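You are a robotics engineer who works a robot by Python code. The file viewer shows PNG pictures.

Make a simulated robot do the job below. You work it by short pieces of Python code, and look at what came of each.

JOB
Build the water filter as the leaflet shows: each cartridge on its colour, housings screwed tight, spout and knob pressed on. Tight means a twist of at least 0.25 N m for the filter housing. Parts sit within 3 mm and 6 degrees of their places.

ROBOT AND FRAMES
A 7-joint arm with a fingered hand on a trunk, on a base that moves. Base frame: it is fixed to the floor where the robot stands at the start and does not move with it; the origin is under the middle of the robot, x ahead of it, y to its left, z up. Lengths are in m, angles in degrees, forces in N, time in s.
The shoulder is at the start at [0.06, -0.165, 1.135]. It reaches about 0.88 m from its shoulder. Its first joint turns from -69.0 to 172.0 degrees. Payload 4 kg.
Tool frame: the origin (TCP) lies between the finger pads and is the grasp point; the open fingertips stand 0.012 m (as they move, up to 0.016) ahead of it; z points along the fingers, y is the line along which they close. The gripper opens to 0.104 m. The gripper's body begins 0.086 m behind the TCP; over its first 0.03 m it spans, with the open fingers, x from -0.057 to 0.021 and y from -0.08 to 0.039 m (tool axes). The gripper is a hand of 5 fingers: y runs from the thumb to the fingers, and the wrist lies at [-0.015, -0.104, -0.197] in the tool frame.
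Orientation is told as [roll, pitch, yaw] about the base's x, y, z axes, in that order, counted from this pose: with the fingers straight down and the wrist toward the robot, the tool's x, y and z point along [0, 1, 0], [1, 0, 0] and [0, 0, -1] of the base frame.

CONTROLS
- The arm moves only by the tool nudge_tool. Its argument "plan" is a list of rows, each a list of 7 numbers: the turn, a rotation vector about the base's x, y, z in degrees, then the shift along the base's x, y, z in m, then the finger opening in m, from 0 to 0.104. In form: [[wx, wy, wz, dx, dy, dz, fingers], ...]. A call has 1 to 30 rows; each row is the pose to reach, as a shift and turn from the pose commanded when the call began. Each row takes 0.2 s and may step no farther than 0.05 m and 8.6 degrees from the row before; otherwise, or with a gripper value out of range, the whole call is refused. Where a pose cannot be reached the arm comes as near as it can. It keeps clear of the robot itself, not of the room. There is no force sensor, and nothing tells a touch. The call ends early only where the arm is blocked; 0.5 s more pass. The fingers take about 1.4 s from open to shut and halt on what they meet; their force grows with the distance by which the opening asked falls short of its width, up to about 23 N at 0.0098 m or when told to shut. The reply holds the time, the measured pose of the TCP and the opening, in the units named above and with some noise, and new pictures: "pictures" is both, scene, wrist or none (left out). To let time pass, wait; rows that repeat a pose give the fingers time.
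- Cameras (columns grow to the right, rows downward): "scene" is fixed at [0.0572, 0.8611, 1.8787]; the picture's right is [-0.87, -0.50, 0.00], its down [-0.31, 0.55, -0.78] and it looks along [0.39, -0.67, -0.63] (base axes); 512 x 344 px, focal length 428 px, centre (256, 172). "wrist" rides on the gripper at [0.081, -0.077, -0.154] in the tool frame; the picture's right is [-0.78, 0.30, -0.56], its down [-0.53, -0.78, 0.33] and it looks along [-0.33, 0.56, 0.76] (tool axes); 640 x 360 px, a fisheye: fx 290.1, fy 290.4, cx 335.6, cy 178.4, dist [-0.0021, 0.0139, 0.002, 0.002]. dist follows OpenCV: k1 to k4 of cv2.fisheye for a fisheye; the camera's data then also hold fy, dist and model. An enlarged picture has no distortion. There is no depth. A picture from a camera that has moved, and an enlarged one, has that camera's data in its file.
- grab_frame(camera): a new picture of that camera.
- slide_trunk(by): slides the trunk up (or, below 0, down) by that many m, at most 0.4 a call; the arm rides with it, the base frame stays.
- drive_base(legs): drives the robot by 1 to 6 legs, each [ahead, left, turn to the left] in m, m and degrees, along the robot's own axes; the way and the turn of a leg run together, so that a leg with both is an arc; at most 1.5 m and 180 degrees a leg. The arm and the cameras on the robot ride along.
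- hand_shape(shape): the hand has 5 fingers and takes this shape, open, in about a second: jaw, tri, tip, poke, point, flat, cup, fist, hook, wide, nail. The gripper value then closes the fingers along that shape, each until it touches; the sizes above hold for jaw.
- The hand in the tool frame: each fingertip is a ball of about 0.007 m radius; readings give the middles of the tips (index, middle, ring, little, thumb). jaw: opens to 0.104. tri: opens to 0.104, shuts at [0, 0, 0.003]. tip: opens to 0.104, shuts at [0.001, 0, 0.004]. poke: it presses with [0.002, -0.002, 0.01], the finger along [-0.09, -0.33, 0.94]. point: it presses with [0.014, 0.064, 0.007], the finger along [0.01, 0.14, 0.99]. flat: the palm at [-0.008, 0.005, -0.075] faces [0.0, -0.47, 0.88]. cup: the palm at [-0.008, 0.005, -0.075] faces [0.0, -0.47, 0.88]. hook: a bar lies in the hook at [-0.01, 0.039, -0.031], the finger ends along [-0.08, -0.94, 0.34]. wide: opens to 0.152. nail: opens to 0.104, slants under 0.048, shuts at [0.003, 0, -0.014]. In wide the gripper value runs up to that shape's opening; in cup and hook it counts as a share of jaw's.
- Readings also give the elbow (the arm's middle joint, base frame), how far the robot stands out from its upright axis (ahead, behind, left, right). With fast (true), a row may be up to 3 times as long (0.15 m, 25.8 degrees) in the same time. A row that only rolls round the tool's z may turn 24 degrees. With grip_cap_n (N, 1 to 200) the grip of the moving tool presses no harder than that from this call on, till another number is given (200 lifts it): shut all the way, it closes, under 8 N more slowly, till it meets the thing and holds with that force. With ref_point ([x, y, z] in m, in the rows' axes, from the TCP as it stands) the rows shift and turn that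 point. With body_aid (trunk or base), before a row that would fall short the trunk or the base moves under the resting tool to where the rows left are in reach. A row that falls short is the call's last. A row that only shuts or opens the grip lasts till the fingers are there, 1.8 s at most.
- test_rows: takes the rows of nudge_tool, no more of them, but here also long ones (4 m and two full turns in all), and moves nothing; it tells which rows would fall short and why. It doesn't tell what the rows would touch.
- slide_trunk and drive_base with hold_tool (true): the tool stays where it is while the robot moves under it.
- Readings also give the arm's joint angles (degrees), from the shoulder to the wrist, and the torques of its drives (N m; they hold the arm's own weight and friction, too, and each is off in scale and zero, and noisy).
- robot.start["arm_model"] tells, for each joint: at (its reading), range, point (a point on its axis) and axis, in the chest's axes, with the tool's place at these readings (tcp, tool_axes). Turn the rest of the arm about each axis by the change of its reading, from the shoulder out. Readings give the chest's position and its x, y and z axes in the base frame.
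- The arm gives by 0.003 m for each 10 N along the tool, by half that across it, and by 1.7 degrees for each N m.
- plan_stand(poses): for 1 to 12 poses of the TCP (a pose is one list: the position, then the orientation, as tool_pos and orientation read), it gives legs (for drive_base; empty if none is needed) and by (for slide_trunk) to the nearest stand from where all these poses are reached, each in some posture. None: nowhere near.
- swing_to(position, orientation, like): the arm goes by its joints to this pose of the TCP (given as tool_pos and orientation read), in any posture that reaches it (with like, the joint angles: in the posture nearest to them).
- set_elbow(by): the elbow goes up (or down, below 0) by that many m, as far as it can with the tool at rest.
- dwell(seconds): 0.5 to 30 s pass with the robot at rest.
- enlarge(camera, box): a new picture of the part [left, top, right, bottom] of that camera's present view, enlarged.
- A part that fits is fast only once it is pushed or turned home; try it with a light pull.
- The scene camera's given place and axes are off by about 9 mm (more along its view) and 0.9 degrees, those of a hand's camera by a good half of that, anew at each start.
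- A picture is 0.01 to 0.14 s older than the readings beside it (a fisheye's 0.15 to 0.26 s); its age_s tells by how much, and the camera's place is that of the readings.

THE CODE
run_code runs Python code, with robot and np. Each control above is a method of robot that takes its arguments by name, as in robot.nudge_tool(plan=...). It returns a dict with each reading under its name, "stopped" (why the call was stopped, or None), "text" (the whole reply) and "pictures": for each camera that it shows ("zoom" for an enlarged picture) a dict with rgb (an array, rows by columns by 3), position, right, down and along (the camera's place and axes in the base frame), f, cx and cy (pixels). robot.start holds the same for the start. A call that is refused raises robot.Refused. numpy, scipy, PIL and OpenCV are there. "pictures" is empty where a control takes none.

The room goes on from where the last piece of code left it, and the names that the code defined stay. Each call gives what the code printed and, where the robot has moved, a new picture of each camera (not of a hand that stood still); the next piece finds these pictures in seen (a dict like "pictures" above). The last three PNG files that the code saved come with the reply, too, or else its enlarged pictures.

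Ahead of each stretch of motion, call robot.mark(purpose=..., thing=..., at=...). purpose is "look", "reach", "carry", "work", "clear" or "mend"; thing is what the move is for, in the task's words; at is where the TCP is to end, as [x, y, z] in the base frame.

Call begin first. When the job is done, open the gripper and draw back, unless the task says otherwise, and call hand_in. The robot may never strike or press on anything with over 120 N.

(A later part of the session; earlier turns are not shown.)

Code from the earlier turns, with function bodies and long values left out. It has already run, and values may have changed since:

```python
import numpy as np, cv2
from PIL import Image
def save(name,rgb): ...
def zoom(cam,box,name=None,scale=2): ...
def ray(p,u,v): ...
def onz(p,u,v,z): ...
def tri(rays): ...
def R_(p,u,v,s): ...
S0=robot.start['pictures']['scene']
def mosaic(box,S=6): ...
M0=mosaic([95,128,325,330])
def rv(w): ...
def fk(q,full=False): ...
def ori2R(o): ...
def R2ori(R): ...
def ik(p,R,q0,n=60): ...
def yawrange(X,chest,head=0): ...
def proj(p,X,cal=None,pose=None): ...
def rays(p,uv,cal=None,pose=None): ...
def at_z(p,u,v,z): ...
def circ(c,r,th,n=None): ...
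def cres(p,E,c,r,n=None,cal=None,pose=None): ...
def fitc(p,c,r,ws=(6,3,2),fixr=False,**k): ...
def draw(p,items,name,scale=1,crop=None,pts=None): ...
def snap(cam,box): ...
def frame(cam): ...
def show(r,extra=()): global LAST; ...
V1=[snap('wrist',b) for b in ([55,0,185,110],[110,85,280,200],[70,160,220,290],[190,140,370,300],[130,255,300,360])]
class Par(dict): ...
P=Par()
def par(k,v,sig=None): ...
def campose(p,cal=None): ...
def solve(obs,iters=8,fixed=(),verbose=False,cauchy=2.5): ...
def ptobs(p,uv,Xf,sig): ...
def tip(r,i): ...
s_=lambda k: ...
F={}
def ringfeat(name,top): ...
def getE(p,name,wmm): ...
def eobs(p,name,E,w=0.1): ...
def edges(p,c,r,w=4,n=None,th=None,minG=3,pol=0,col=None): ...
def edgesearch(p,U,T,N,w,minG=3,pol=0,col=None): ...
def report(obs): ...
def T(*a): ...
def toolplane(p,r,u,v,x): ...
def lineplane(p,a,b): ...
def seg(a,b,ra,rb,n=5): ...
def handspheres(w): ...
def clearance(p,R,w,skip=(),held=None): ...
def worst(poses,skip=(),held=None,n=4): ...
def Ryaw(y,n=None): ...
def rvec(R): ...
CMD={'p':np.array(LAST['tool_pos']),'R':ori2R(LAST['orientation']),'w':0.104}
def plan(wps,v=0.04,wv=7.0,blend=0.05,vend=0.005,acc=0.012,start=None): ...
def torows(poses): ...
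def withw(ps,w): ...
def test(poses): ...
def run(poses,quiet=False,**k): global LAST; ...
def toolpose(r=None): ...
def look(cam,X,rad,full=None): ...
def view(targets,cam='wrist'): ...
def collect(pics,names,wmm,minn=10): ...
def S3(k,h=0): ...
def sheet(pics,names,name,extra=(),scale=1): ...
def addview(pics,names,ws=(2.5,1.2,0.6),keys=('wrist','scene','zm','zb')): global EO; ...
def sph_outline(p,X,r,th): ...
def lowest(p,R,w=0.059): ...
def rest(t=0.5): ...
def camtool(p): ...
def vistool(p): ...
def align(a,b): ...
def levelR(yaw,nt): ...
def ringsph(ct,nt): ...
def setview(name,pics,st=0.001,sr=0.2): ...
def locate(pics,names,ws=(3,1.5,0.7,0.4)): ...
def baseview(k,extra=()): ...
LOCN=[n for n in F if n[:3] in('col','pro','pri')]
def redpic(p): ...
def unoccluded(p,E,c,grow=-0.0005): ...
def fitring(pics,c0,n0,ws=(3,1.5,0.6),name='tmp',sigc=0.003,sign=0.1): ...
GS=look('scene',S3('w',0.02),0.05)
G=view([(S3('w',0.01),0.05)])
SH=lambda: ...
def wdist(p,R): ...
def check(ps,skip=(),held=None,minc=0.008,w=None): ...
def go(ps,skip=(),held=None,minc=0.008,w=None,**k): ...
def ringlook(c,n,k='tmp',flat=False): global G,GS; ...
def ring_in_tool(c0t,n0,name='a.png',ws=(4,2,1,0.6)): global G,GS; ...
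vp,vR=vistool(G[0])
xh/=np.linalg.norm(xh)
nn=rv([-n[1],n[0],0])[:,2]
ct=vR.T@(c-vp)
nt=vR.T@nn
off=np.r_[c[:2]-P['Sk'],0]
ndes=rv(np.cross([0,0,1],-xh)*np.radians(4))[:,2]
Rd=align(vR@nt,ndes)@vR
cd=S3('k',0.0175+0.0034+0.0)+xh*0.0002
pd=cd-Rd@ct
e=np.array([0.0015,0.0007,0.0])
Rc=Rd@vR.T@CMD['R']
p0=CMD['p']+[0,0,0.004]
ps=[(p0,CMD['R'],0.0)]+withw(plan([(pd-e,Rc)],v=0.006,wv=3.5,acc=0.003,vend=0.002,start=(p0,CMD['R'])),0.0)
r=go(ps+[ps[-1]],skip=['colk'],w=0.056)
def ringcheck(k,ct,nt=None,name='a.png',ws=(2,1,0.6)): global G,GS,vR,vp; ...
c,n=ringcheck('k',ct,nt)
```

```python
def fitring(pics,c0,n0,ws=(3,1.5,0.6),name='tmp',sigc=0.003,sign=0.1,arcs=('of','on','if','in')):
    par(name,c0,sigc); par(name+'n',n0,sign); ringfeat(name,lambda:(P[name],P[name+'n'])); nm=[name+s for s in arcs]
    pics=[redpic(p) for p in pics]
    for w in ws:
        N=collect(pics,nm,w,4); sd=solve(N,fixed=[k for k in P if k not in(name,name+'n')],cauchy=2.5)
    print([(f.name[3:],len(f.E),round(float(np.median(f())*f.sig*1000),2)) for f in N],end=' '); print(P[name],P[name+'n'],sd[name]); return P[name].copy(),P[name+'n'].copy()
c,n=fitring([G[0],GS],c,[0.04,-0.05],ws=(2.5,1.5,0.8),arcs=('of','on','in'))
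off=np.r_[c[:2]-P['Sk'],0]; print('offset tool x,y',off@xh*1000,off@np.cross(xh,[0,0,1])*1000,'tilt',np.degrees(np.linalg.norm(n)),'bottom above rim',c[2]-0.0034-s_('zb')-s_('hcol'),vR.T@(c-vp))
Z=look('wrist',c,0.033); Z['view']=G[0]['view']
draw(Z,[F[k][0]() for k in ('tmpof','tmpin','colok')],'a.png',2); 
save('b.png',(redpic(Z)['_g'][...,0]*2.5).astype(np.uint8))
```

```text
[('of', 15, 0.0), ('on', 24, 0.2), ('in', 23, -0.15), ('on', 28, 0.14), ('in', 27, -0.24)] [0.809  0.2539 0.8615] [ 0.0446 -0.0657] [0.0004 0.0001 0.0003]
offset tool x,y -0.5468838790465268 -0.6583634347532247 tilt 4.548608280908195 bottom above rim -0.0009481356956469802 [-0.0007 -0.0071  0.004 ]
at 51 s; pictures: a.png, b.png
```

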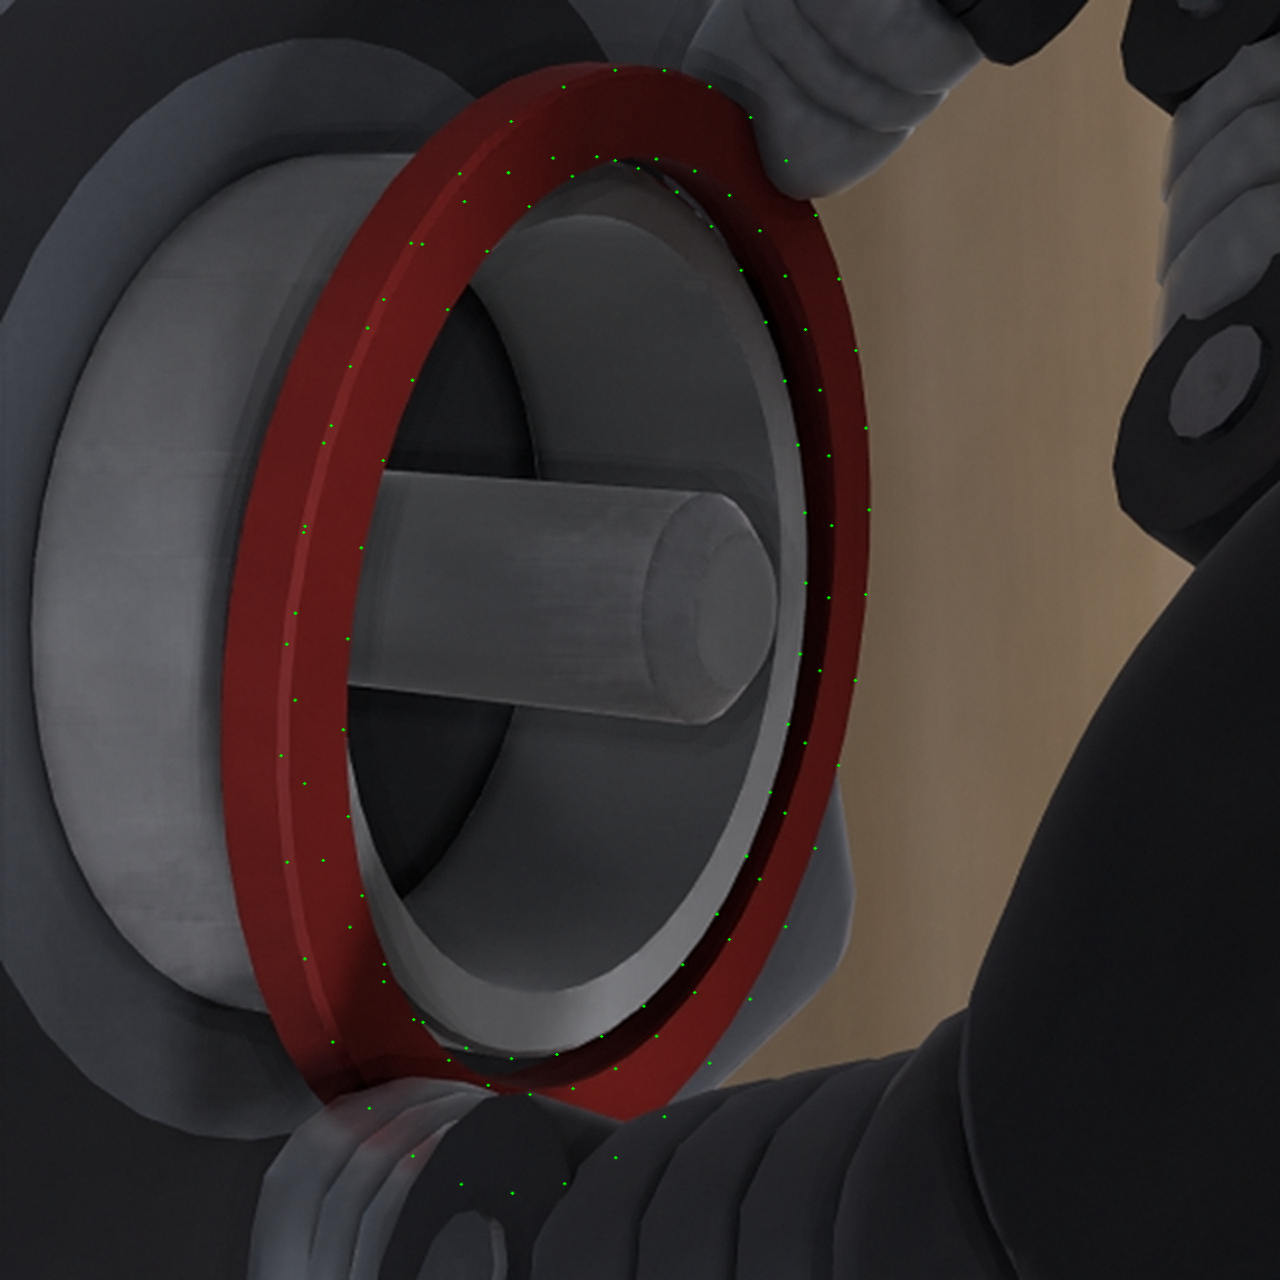

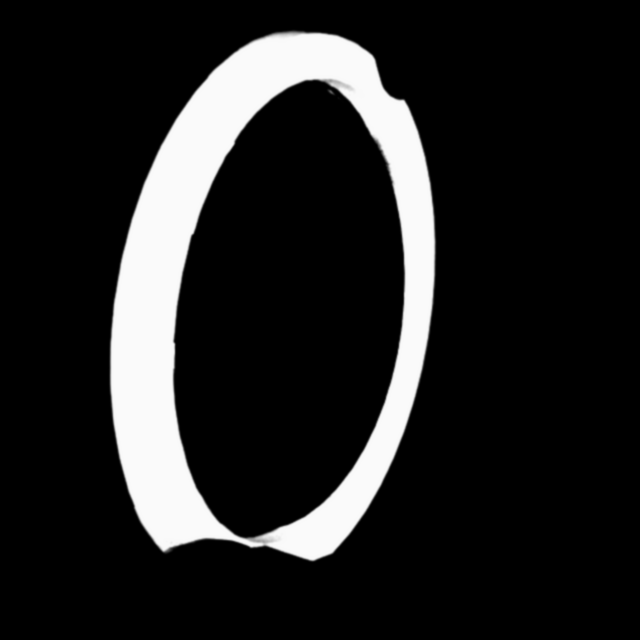

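```python
yh=np.cross(xh,[0,0,1]); ct=vR.T@(c-vp); nt=vR.T@rv([-n[1],n[0],0])[:,2]
p0=CMD['p']+xh*0.0014+yh*0.0006
r=run([(p0+[0,0,-d],CMD['R'],0.0) for d in (0,0,0.001,0.0025,0.004,0.006,0.008)]); print(r['fingertips'])
G=view([(S3('k',0.012),0.045)]); GS=look('scene',S3('k',0.02),0.05); sheet(G+[GS],[],'a.png')
```

```text
t 52.9 pos [0.8099, 0.2622, 0.8562] ori [-25.7, 1.1, 50.0] w 0.0545 stopped None
  q [70.2, 37.6, -80.0, 102.8, 33.3, -76.7, 33.9] tq [12.62, 0.21, 7.46, 2.4, -0.96, 0.29, 0.02]
  err mm [ 0.7 -0.2  0.2] deg [ 0.23  0.09 -0.02] elbow [0.6543, -0.086, 1.042]
[[0.0004, 0.028, 0.0042], [-0.0087, -0.0027, -0.0569], [-0.0244, -0.0048, -0.0636], [-0.0356, -0.006, -0.0688], [0.0005, -0.0407, 0.0028]]
at 53 s; pictures: scene, wrist, a.png
```

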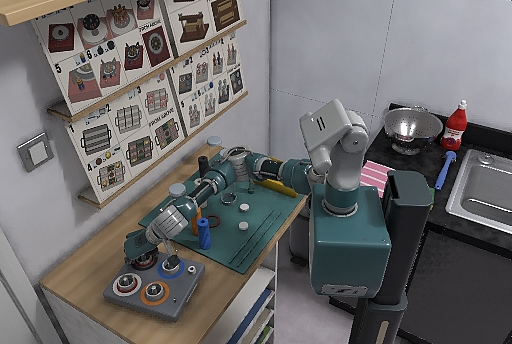

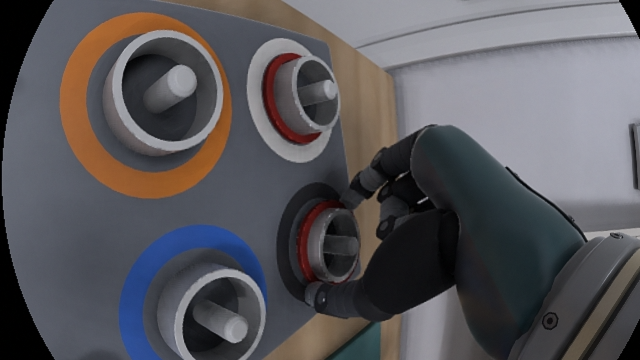

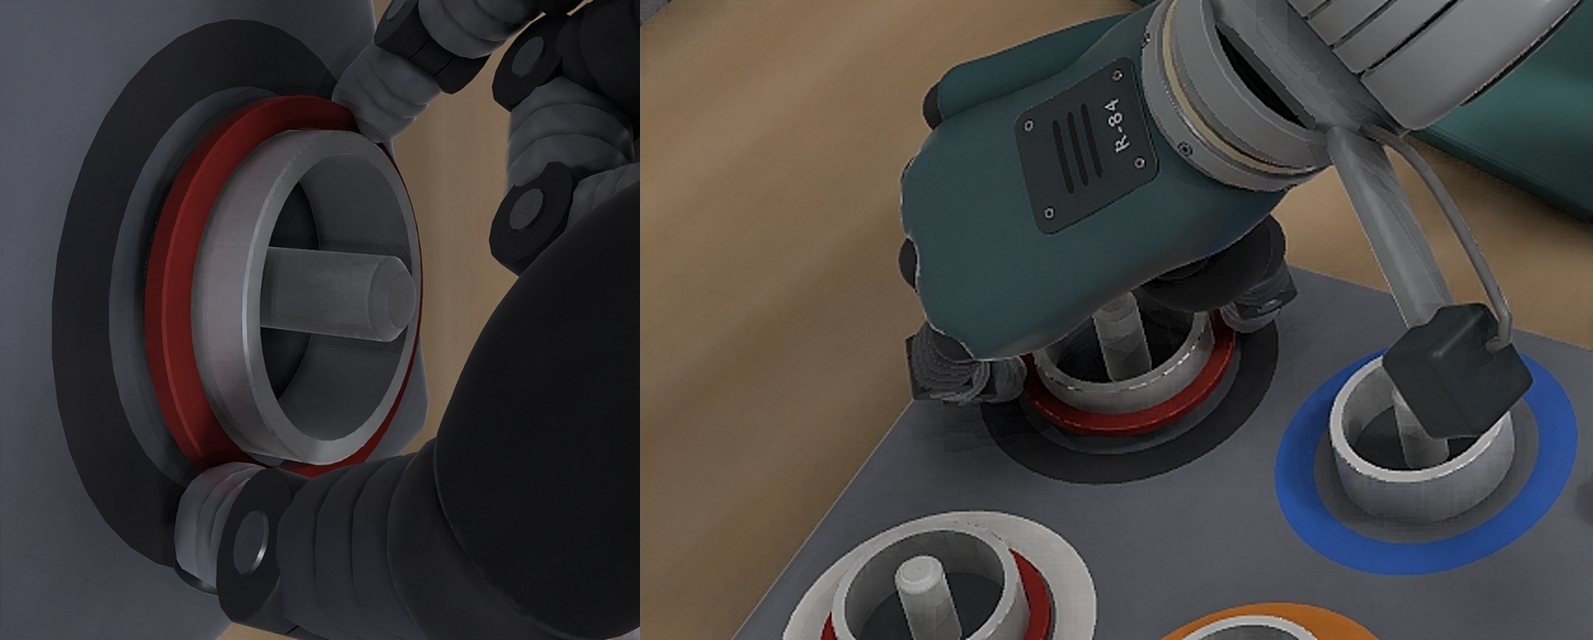

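```python
p0=CMD['p']+[0,0,-0.002]
robot.mark(purpose='clear',thing='O-ring',at=[0.77,0.2,0.97])
ps=[(p0,CMD['R'],0.0),(p0,CMD['R'],0.068)]+withw(plan([(p0+[0,0,0.05],CMD['R']),(np.array([0.76,0.17,0.975]),Ryaw(35))],v=0.04,acc=0.01,vend=0.012,start=(p0,CMD['R'])),0.068)
r=go(ps,skip=['colk'],w=0.068)
GS=look('scene',S3('k',0.02),0.05); sheet([GS],[],'a.png')
cC=np.r_[P['ringC'],s_('zm')+0.0034]
robot.mark(purpose='reach',thing='O-ring',at=[0.715,-0.02,0.81])
r=robot.hand_shape(shape='nail'); show(r,['fingertips']); CMD['w']=0.104
for yaw in (0,15,30,45):
    R=Ryaw(yaw); print(yaw,worst([(cC-R[:,1]*0.027+[0,0,h-0.007],R,0.02) for h in (0,0.03,0.06,0.09,0.12)],n=3),wdist(cC-R[:,1]*0.027,R))
```

```text
11 rows; clear [('colw', (0.0177, 1, 4)), ('colb', (0.0278, 0, 22)), ('carb', (0.0583, 10, 20))] wrist dist 0.367..0.443 every row is in reach
t 56.8 pos [0.7604, 0.1703, 0.9742] ori [0.0, -0.1, 35.4] w 0.0711 stopped None
  q [73.1, 59.3, -62.9, 119.6, 61.5, -79.3, 46.5] tq [10.4, 2.46, 7.55, 0.19, -0.53, 0.39, -0.08]
  err mm [ 0.4  0.3 -0.8] deg [ 0.06 -0.08  0.4 ] elbow [0.6246, -0.2056, 1.0903]
t 57.7 pos [0.7621, 0.1701, 0.9755] ori [0.0, -0.1, 35.4] w 0.0913 stopped None
  q [73.2, 59.3, -62.8, 119.5, 61.6, -79.3, 46.3] tq [10.03, 2.44, 7.45, 0.76, -0.63, 0.44, -0.03]
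   fingertips [[0.0009, 0.0582, 0.0015], [-0.0088, -0.0043, -0.0471], [-0.0253, -0.0074, -0.0561], [-0.0375, -0.0077, -0.0618], [-0.0001, -0.0584, 0.002]]
0 [('caro', (0.0278, 0, 9)), ('h1', (0.032, 1, 45)), ('cap2', (0.0482, 0, 22))] 0.2980567793680496
15 [('caro', (0.0278, 0, 9)), ('h1', (0.0291, 1, 55)), ('carw', (0.0386, 0, 45))] 0.30795114777779414
30 [('h1', (0.0189, 0, 56)), ('caro', (0.0287, 0, 9)), ('carw', (0.0289, 0, 45))] 0.32811022294973813
45 [('h1', (0.002, 0, 57)), ('carw', (0.0229, 0, 45)), ('caro', (0.0303, 0, 9))] 0.3555717152759165
at 58 s; pictures: scene, wrist, a.png
```

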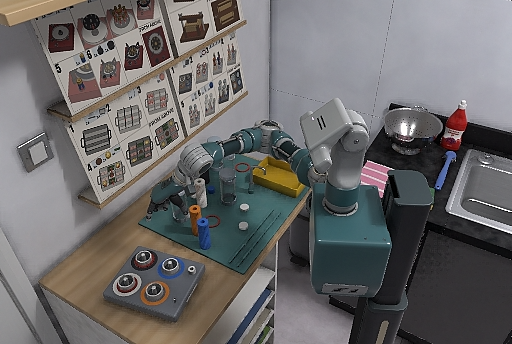

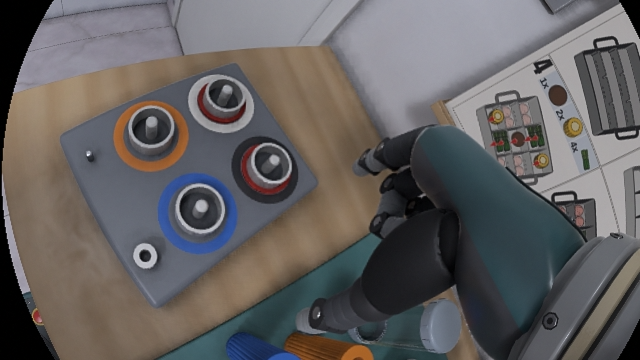

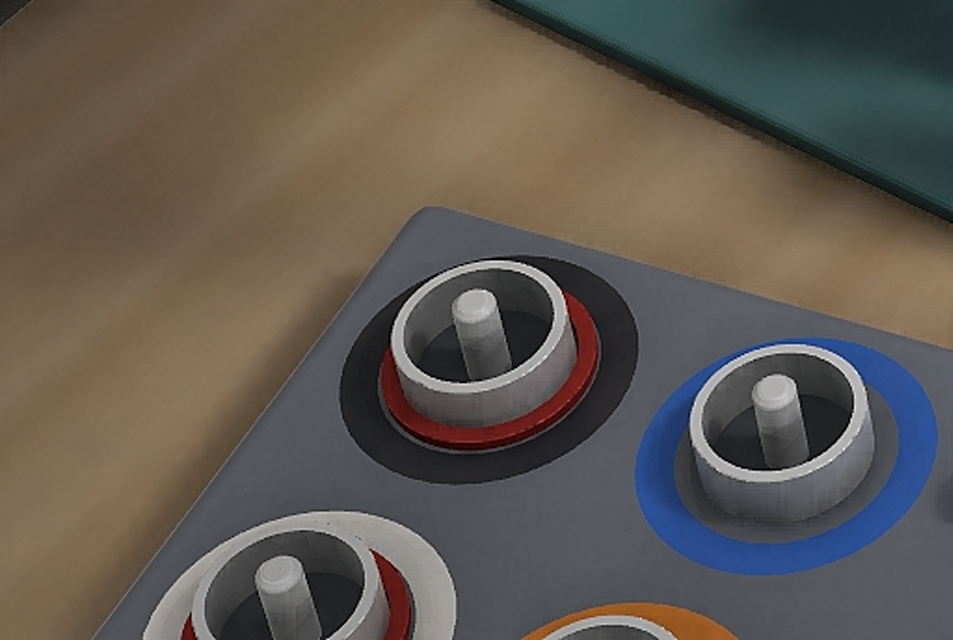

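```python
G=view([(S3(k,.01),0.055) for k in 'kbwo']+[(np.r_[P['sock'],0.85],0.03)]); VB=G
locate(G,LOCN); sd=addview(G,LOCN+['socko','socki'],ws=(0.5,),keys=('wrist','scene','zm','zb','sock','Rsi','Rso','hsock'))
VB2=view([(np.array([0.632,0.33,0.848]),0.02)]); VB2[0]['view']=G[0]['view']
cC=np.r_[P['ringC'],s_('zm')+0.0034]; RC=Ryaw(15)
pgC=cC-RC[:,1]*0.027-RC[:,0]*0.003; pgC[2]=s_('zm')+0.010
ps=withw(plan([(pgC+[0,0.01,0.16],Ryaw(18)),(pgC,RC)],blend=0.06,v=0.04,vend=0.003),0.015)
r=go(ps+[ps[-1]],w=0.03,grip_cap_n=12); print(r['fingertips'])
d=ringlook(cC,[0,0],flat=True)
Z=look('wrist',toolpose()[0]+[0,0,0.008],0.028); Z2=look('scene',toolpose()[0],0.03); sheet([Z,Z2],[],'b.png')
```

```text
{'v25': (27, 0.054)}
v25 [ 0.0008  0.0013  0.0002 -0.     -0.0021  0.0004] [0.0003 0.0003 0.0002 0.0009 0.001  0.0003]
{'s': (42, 0.116), 'v0': (40, 0.117), 'v1': (66, 0.103), 'v2': (17, 0.092), 'v7': (13, 0.103), 'v10': (13, 0.095), 'v13': (13, 0.046), 'v25': (30, 0.049)}
wrist [-0.002  -0.0022  0.0039 -0.0038 -0.0049 -0.0018] [0.0008 0.0009 0.001  0.0016 0.0015 0.0017]
scene [-0.0019 -0.0092  0.0216  0.0152  0.0024  0.0137] [0.0022 0.0011 0.0018 0.0006 0.0015 0.0011]
zm [0.8125] [0.0012]
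zb [0.8421] [0.0012]
sock [0.6511 0.2203] [0.0009 0.0009]
Rsi [0.0055] [0.]
Rso [0.0109] [0.]
hsock [0.0156] [0.0001]
v25 [ 0.0005  0.0009  0.0002 -0.     -0.0015  0.0003] [0.0006 0.0006 0.0005 0.0016 0.0017 0.0014]
14 rows; clear [('h1', (0.0264, 13, 55)), ('caro', (0.0294, 9, 8)), ('carw', (0.0381, 11, 45))] wrist dist 0.284..0.361 every row is in reach
t 60.9 pos [0.7151, -0.0207, 0.8225] ori [-0.1, 0.0, 15.2] w 0.0155 stopped None
  q [49.4, 91.9, -75.5, 132.4, 34.9, -52.6, 72.0] tq [4.27, 10.71, 6.48, 1.95, -0.67, 0.19, -0.05]
  err mm [ 1.2 -0.4 -0. ] deg [-0.1  -0.03  0.2 ] elbow [0.4902, -0.3266, 1.1344]
[[0.0027, 0.0149, -0.0139], [-0.0088, -0.0043, -0.0471], [-0.0254, -0.0073, -0.055], [-0.0358, -0.0082, -0.0619], [0.0033, -0.0158, -0.0147]]
[('of', 20, -0.09), ('on', 24, 0.11), ('if', 18, 0.1), ('in', 30, -0.07)] [ 0.7384 -0.0105  0.8145] [ 0. -0.] [0.0002 0.0001 0.0002]
ring in tool [0.0033 0.0273 0.0078] ring-tool (base axes) [ 0.0254  0.0103 -0.0078] read-cmd [-0.8433 -0.525  -0.2177]
at 61 s; pictures: scene, wrist, a.png, b.png
```

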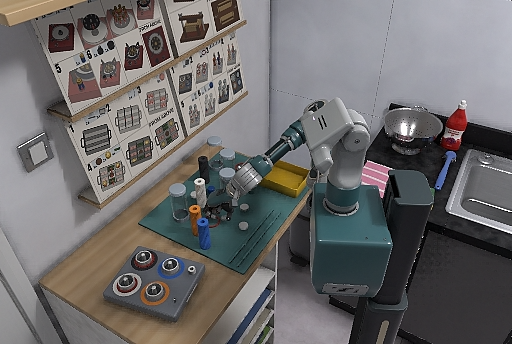

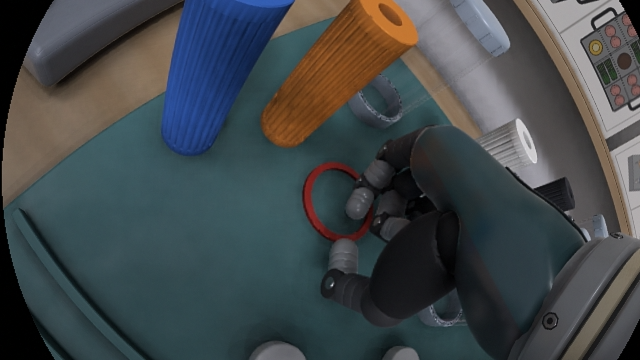

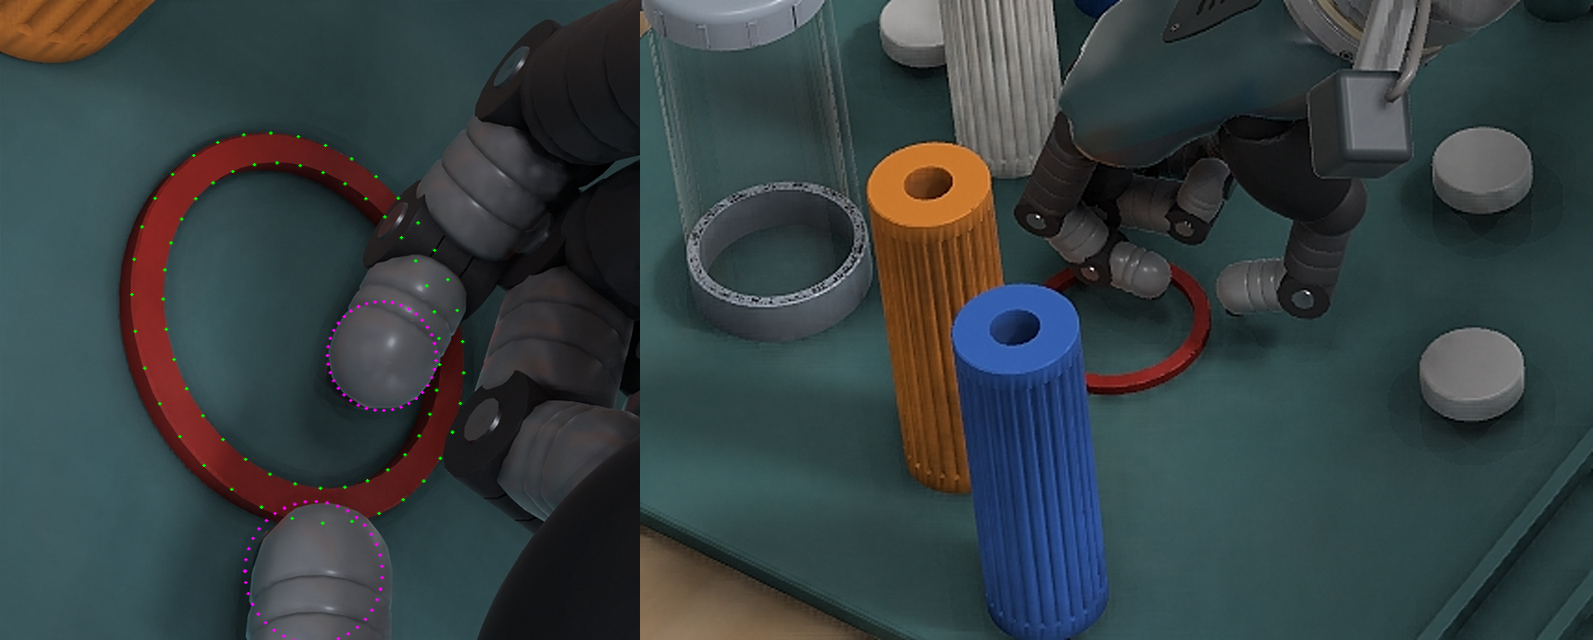

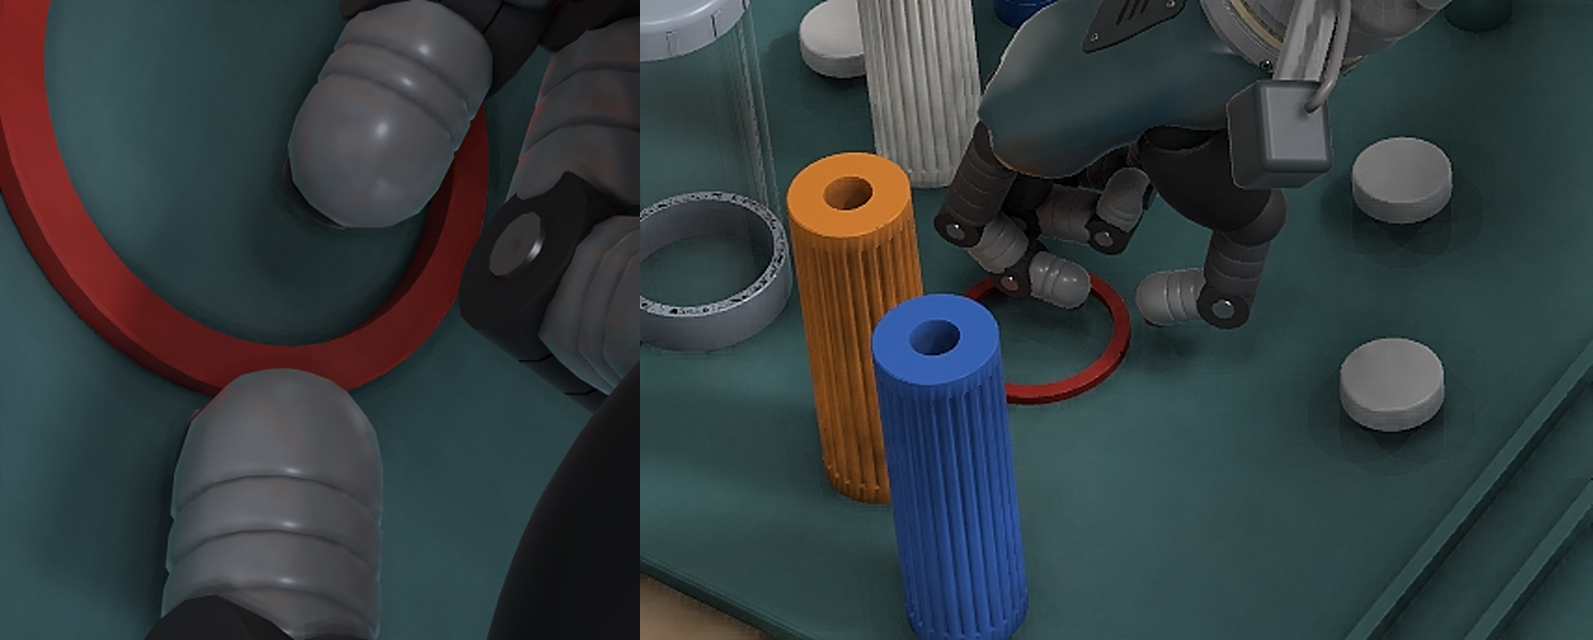

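```python
p=CMD['p']+[0.0004,0,-0.0175]
r=run(withw(plan([(p,CMD['R'])],v=0.007,acc=0.004,vend=0.0015),0.015)); print(r['fingertips'])
G=view([(cC,0.045)]); vp,vR=vistool(G[0]); c,n=fitring(G,cC,[0,0],sign=1e-4); print('ring in tool',vR.T@(c-vp))
r=run([(p,CMD['R'],0.0)],grip_cap_n=5); print(r['fingertips'])
ct,nt=ring_in_tool((0.003,0.027,-0.0085),[0,0])
Z=look('wrist',toolpose()[0]+[0,0,0.008],0.028); Z2=look('scene',toolpose()[0],0.03); sheet([Z,Z2],[],'b.png')
```

```text
t 62.2 pos [0.7148, -0.019, 0.8051] ori [0.0, 0.0, 15.2] w 0.0155 stopped None
  q [47.7, 90.6, -76.9, 131.0, 31.4, -51.4, 74.2] tq [4.34, 11.37, 6.03, 2.15, -0.77, 0.27, -0.02]
  err mm [0.5 1.3 0.1] deg [0.  0.  0.2] elbow [0.4912, -0.3259, 1.1299]
[[0.0027, 0.0149, -0.0139], [-0.0088, -0.0043, -0.0471], [-0.0254, -0.0073, -0.055], [-0.0358, -0.0082, -0.0619], [0.0033, -0.0158, -0.0147]]
[('of', 9, -0.08), ('on', 23, 0.11), ('if', 10, 0.1), ('in', 23, -0.09)] [ 0.7385 -0.0114  0.8139] [-0. -0.] [0.0003 0.0001 0.0003]
ring in tool [ 0.0031  0.026  -0.009 ]
t 63.9 pos [0.7149, -0.0194, 0.8055] ori [-0.1, 0.0, 15.2] w 0.0001 stopped None
  q [47.8, 90.7, -76.9, 131.0, 31.5, -51.4, 74.1] tq [4.58, 12.46, 6.51, 2.89, -0.59, 0.29, -0.07]
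  err mm [0.6 0.9 0.5] deg [-0.1  -0.03  0.2 ] elbow [0.4924, -0.3253, 1.13]
[[0.0048, 0.0054, -0.013], [-0.0078, -0.0037, -0.0517], [-0.0248, -0.0083, -0.0597], [-0.0362, -0.008, -0.066], [0.0026, -0.0106, -0.0145]]
[('of', 6, -0.14), ('on', 18, 0.08), ('if', 9, 0.13), ('in', 16, -0.06)] [ 0.737  -0.0138  0.8152] [ 0.0008 -0.0167] [0.0013 0.0003 0.0016]
ring top centre in tool [ 0.0015  0.024  -0.0099] normal [-0.0186 -0.0041 -0.9998]
at 64 s; pictures: scene, wrist, a.png, b.png
```

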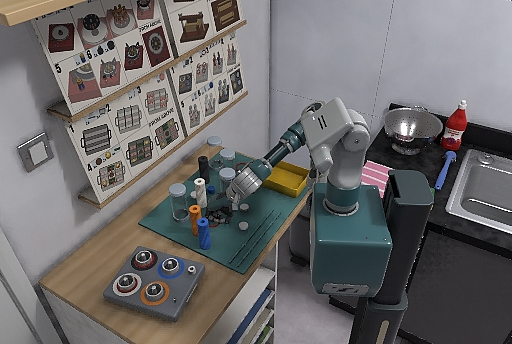

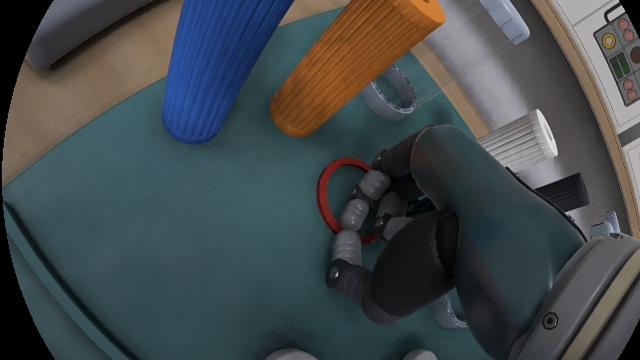

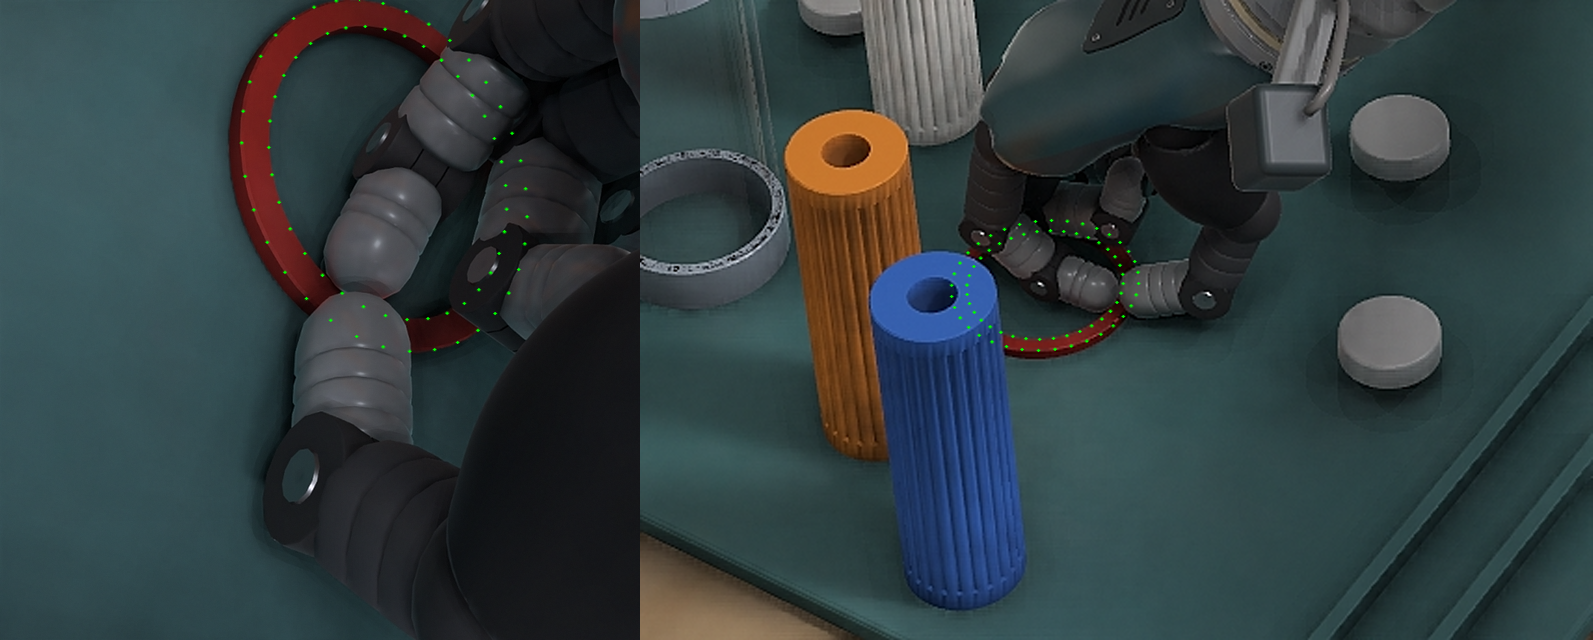

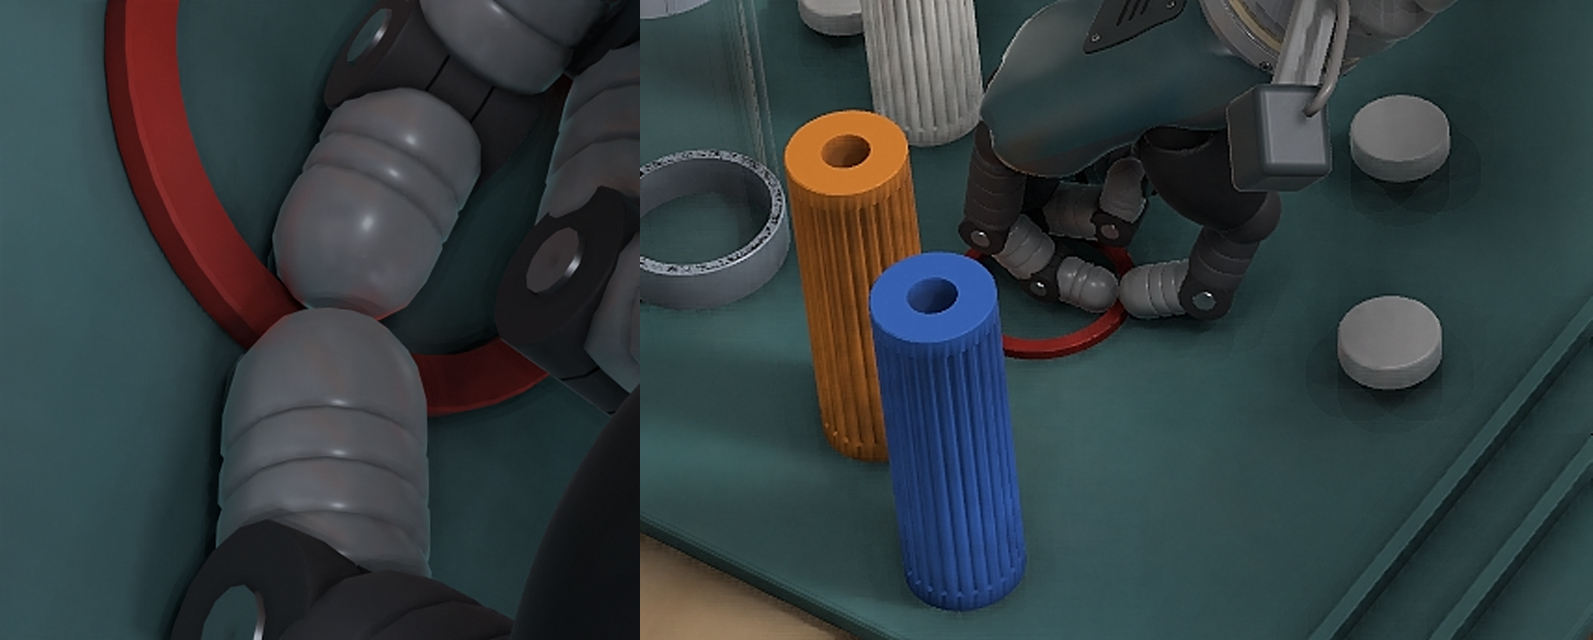

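```python
robot.mark(purpose='carry',thing='O-ring',at=[0.68,0.315,0.855])
p0=CMD['p'].copy()
r=run([(p0+[0,0,h],CMD['R'],0.0) for h in (0.004,0.012,0.02,0.028,0.036)]); print(r['fingertips'])
ct,nt=ring_in_tool((0.002,0.024,-0.009),[0,0])
Z=look('wrist',toolpose()[0]+[0,0,0.008],0.028); Z2=look('scene',toolpose()[0],0.03); sheet([Z,Z2],[],'b.png')
```

```text
t 65.5 pos [0.7146, -0.0198, 0.8413] ori [-0.1, 0.0, 15.2] w 0.0001 stopped None
  q [50.4, 93.3, -72.9, 133.7, 39.1, -54.1, 69.6] tq [4.19, 10.53, 6.5, 1.53, -0.64, 0.33, -0.07]
  err mm [0.3 0.5 0.3] deg [-0.1  -0.03  0.2 ] elbow [0.4838, -0.3355, 1.1431]
[[0.0048, 0.0054, -0.013], [-0.0074, -0.0028, -0.0566], [-0.025, -0.0067, -0.0637], [-0.0367, -0.0063, -0.0692], [0.0026, -0.0106, -0.0145]]
[('on', 18, 0.05), ('if', 9, 0.03), ('in', 16, -0.03)] [ 0.7358 -0.0119  0.8541] [-0.0066 -0.0031] [0.0013 0.0003 0.0017]
ring top centre in tool [ 0.002   0.0227 -0.0121] normal [-0.0033 -0.0085 -1.    ]
at 65 s; pictures: scene, wrist, a.png, b.png
```

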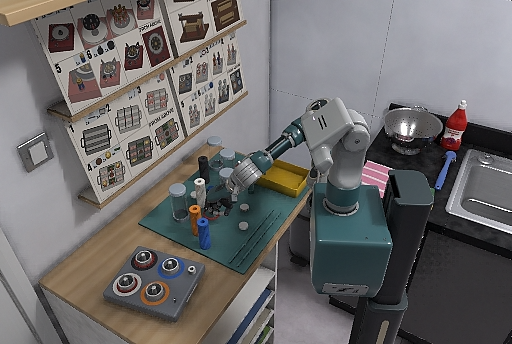

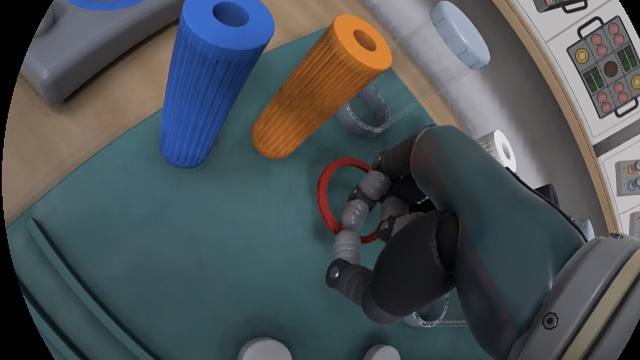

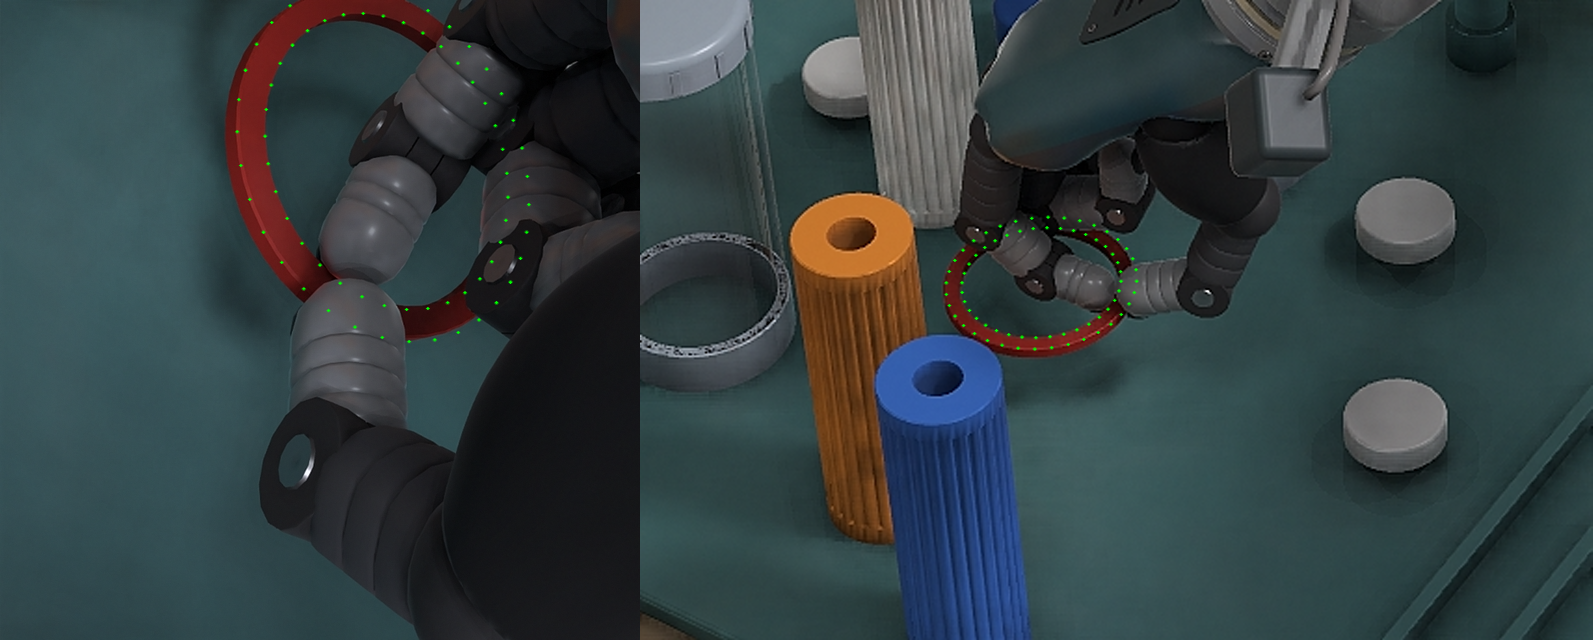

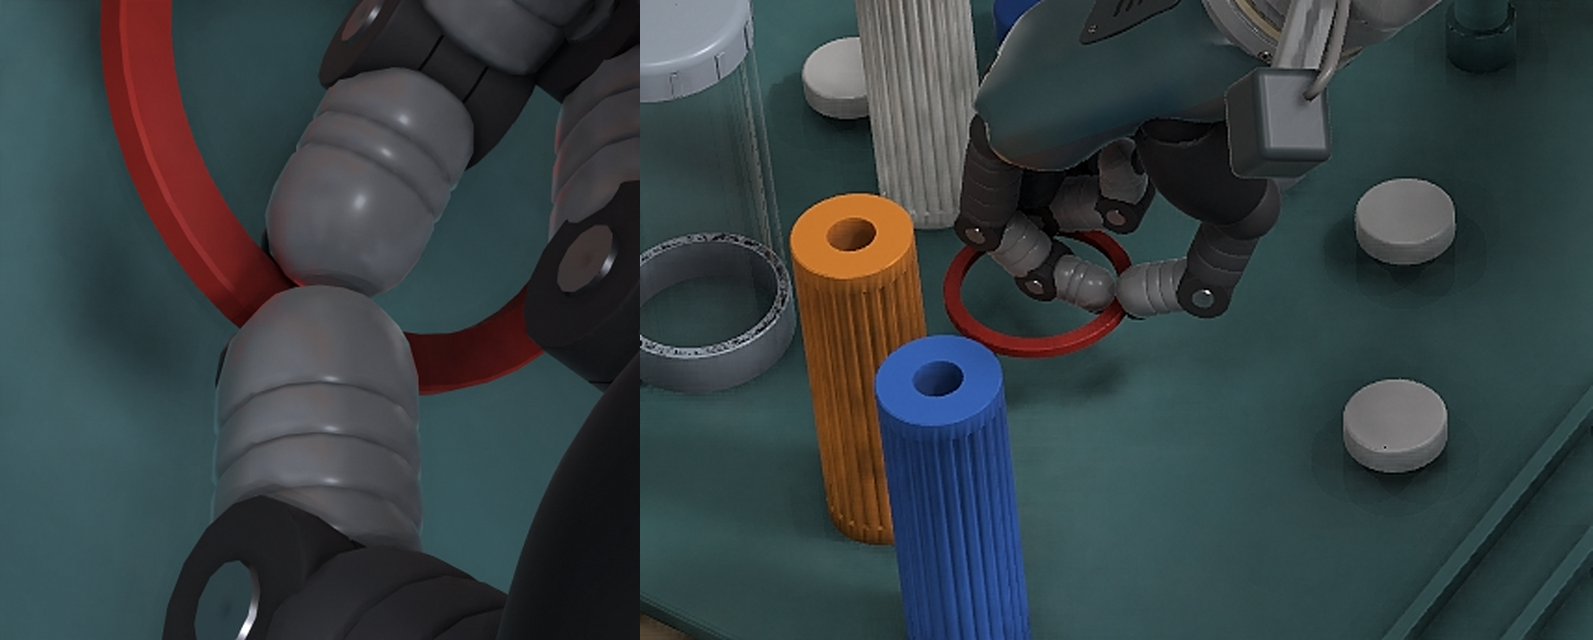

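```python
vp,vR=vistool(G[0]); k_=344/640
# tie the scene picture to this wrist view through the ring itself
c,n=fitring([G[0],GS],vp+vR@np.array([0.0015,0.0238,-0.010]),[0,0],ws=(2.5,1.2,0.6)); print(vR.T@(c-vp))
for nme,a,b in (('DIP',(373,124),(1034,287)),('PIP',(462,4),(974,233))):
    X,e=T((G[0],*a),(GS,(b[0]-640)*k_,b[1]*k_)); print(nme,vR.T@(X-vp),e)
Z2=snap('scene',np.r_[proj(S0,vp+[0.01,0,0.015])[0]-[16,11],proj(S0,vp+[0.01,0,0.015])[0]+[16,11]]); Image.fromarray(Z2['rgb']).resize((1024,688),Image.LANCZOS).save('a.png')
# pin size from earlier close view
for k,v in dict(hpin=0.0245,Rpin=0.0062).items(): par(k,v,0.005)
print('pin top',T((M0,353,957),(V1[0],279,271))[0][2]-s_('zb'))
```

```text
[('on', 18, 0.09), ('if', 9, -0.01), ('in', 16, -0.03), ('of', 11, 0.06), ('on', 17, -0.01), ('if', 17, 0.45), ('in', 20, -0.22)] [ 0.7364 -0.0121  0.8536] [-0.0114  0.0026] [0.0002 0.0001 0.0003]
[ 0.0018  0.0232 -0.0115]
DIP [ 0.0105  0.0215 -0.0177] [0.0, 0.0]
PIP [ 0.0097  0.0394 -0.0337] [0.0015, 0.0015]
pin top 0.0257462656054519
at 65 s; pictures: a.png
```

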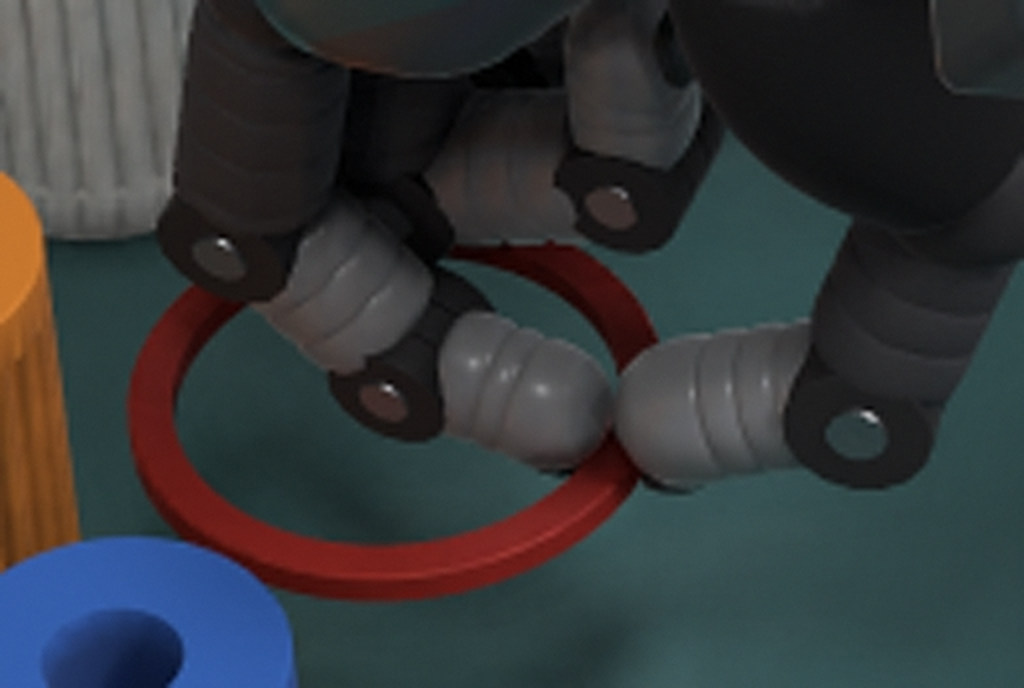

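```python
ct=vR.T@(c-vp); nt=np.array([0,0,-1.])
Rp=Ryaw(30); ph=S3('o',s_('hcol')+0.0034+0.009)-Rp@ct
robot.mark(purpose='carry',thing='O-ring',at=list(map(float,ph-[0,0,0.003])))
p0=CMD['p'].copy()
ps=withw(plan([(np.r_[p0[:2],0.97],Ryaw(18)),(np.array([0.70,0.16,0.97]),Ryaw(26)),(ph+[0,-0.02,0.06],Rp),(ph-[0.001,0.001,0],Rp)],blend=[0.035,0.08,0.04],v=0.035,acc=0.009,vend=0.003),0.0)
r=go(ps+[ps[-1]],held=ringsph(ct,nt),skip=['colo'],w=0.02)
def ringcheck(k,ct,nt=None,name='a.png',ws=(2,1,0.6),arcs=('of','on','in','if')):
    global G,GS,vp,vR,xh,yh
    G=baseview(k); GS=look('scene',S3(k,0.02),0.05)
    locate(G,[n for n in LOCN if n[:3]!='col' or n[-1]!=k]); vp,vR=vistool(G[0])
    n0=[0,0] if nt is None else (vR@nt)[:2]
    c,n=fitring([G[0],GS],vp+vR@ct,n0,ws=(3,2,1.2,0.8,0.6),sigc=0.002,arcs=arcs)
    off=np.r_[c[:2]-P['S'+k],0]; xh=np.r_[vR[:2,0],0]; xh/=np.linalg.norm(xh); yh=np.cross(xh,[0,0,1])
    print('offset mm',off[:2]*1000,'in tool x,y',off@xh*1000,off@yh*1000,'tilt',np.degrees(np.linalg.norm(n)),'bottom above rim',c[2]-0.0034-s_('zb')-s_('hcol'),'in tool',vR.T@(c-vp),'true-cmd',(vp-CMD['p'])*1000)
    sheet(G[:1]+[GS],['tmpof','tmpin','tmpon','tmpif','colo'+k],name); return c,n
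c,n=ringcheck('o',ct,nt)
```

```text
20 rows; clear [('caro', (0.0226, 2, 68)), ('h1', (0.0266, 0, 55)), ('pin', (0.027, 18, 20))] wrist dist 0.283..0.390 every row is in reach
t 69.5 pos [0.6811, 0.3185, 0.86] ori [0.2, 0.0, 30.0] w 0.0001 stopped None
  q [66.1, 32.0, -76.4, 115.2, 36.3, -87.6, 72.2] tq [11.65, 0.08, 7.14, 3.31, -0.92, 0.28, -0.07]
  err mm [ 1.  -0.5 -0.4] deg [0.17 0.1  0.  ] elbow [0.6549, -0.0618, 1.0169]
{'v31': (9, 0.055)}
v31 [-0.0003 -0.      0.0021 -0.0007 -0.0003 -0.0005] [0.0002 0.0003 0.0003 0.0013 0.0014 0.0007]
[('of', 9, -0.08), ('on', 17, 0.08), ('in', 16, -0.26), ('if', 9, 0.14), ('of', 6, -0.29), ('on', 12, 0.68), ('in', 19, 0.22), ('if', 13, -0.03)] [0.7024 0.331  0.872 ] [-0.0257 -0.0258] [0.0003 0.0001 0.0003]
offset mm [ 2.0832 -2.1467] in tool x,y -2.90000577102963 0.7335764261118423 tilt 2.085571009341534 bottom above rim 0.009044211600291615 in tool [ 0.0009  0.0248 -0.0091] true-cmd [ 1.2319 -1.19    2.4712]
at 70 s; pictures: scene, wrist, a.png
```

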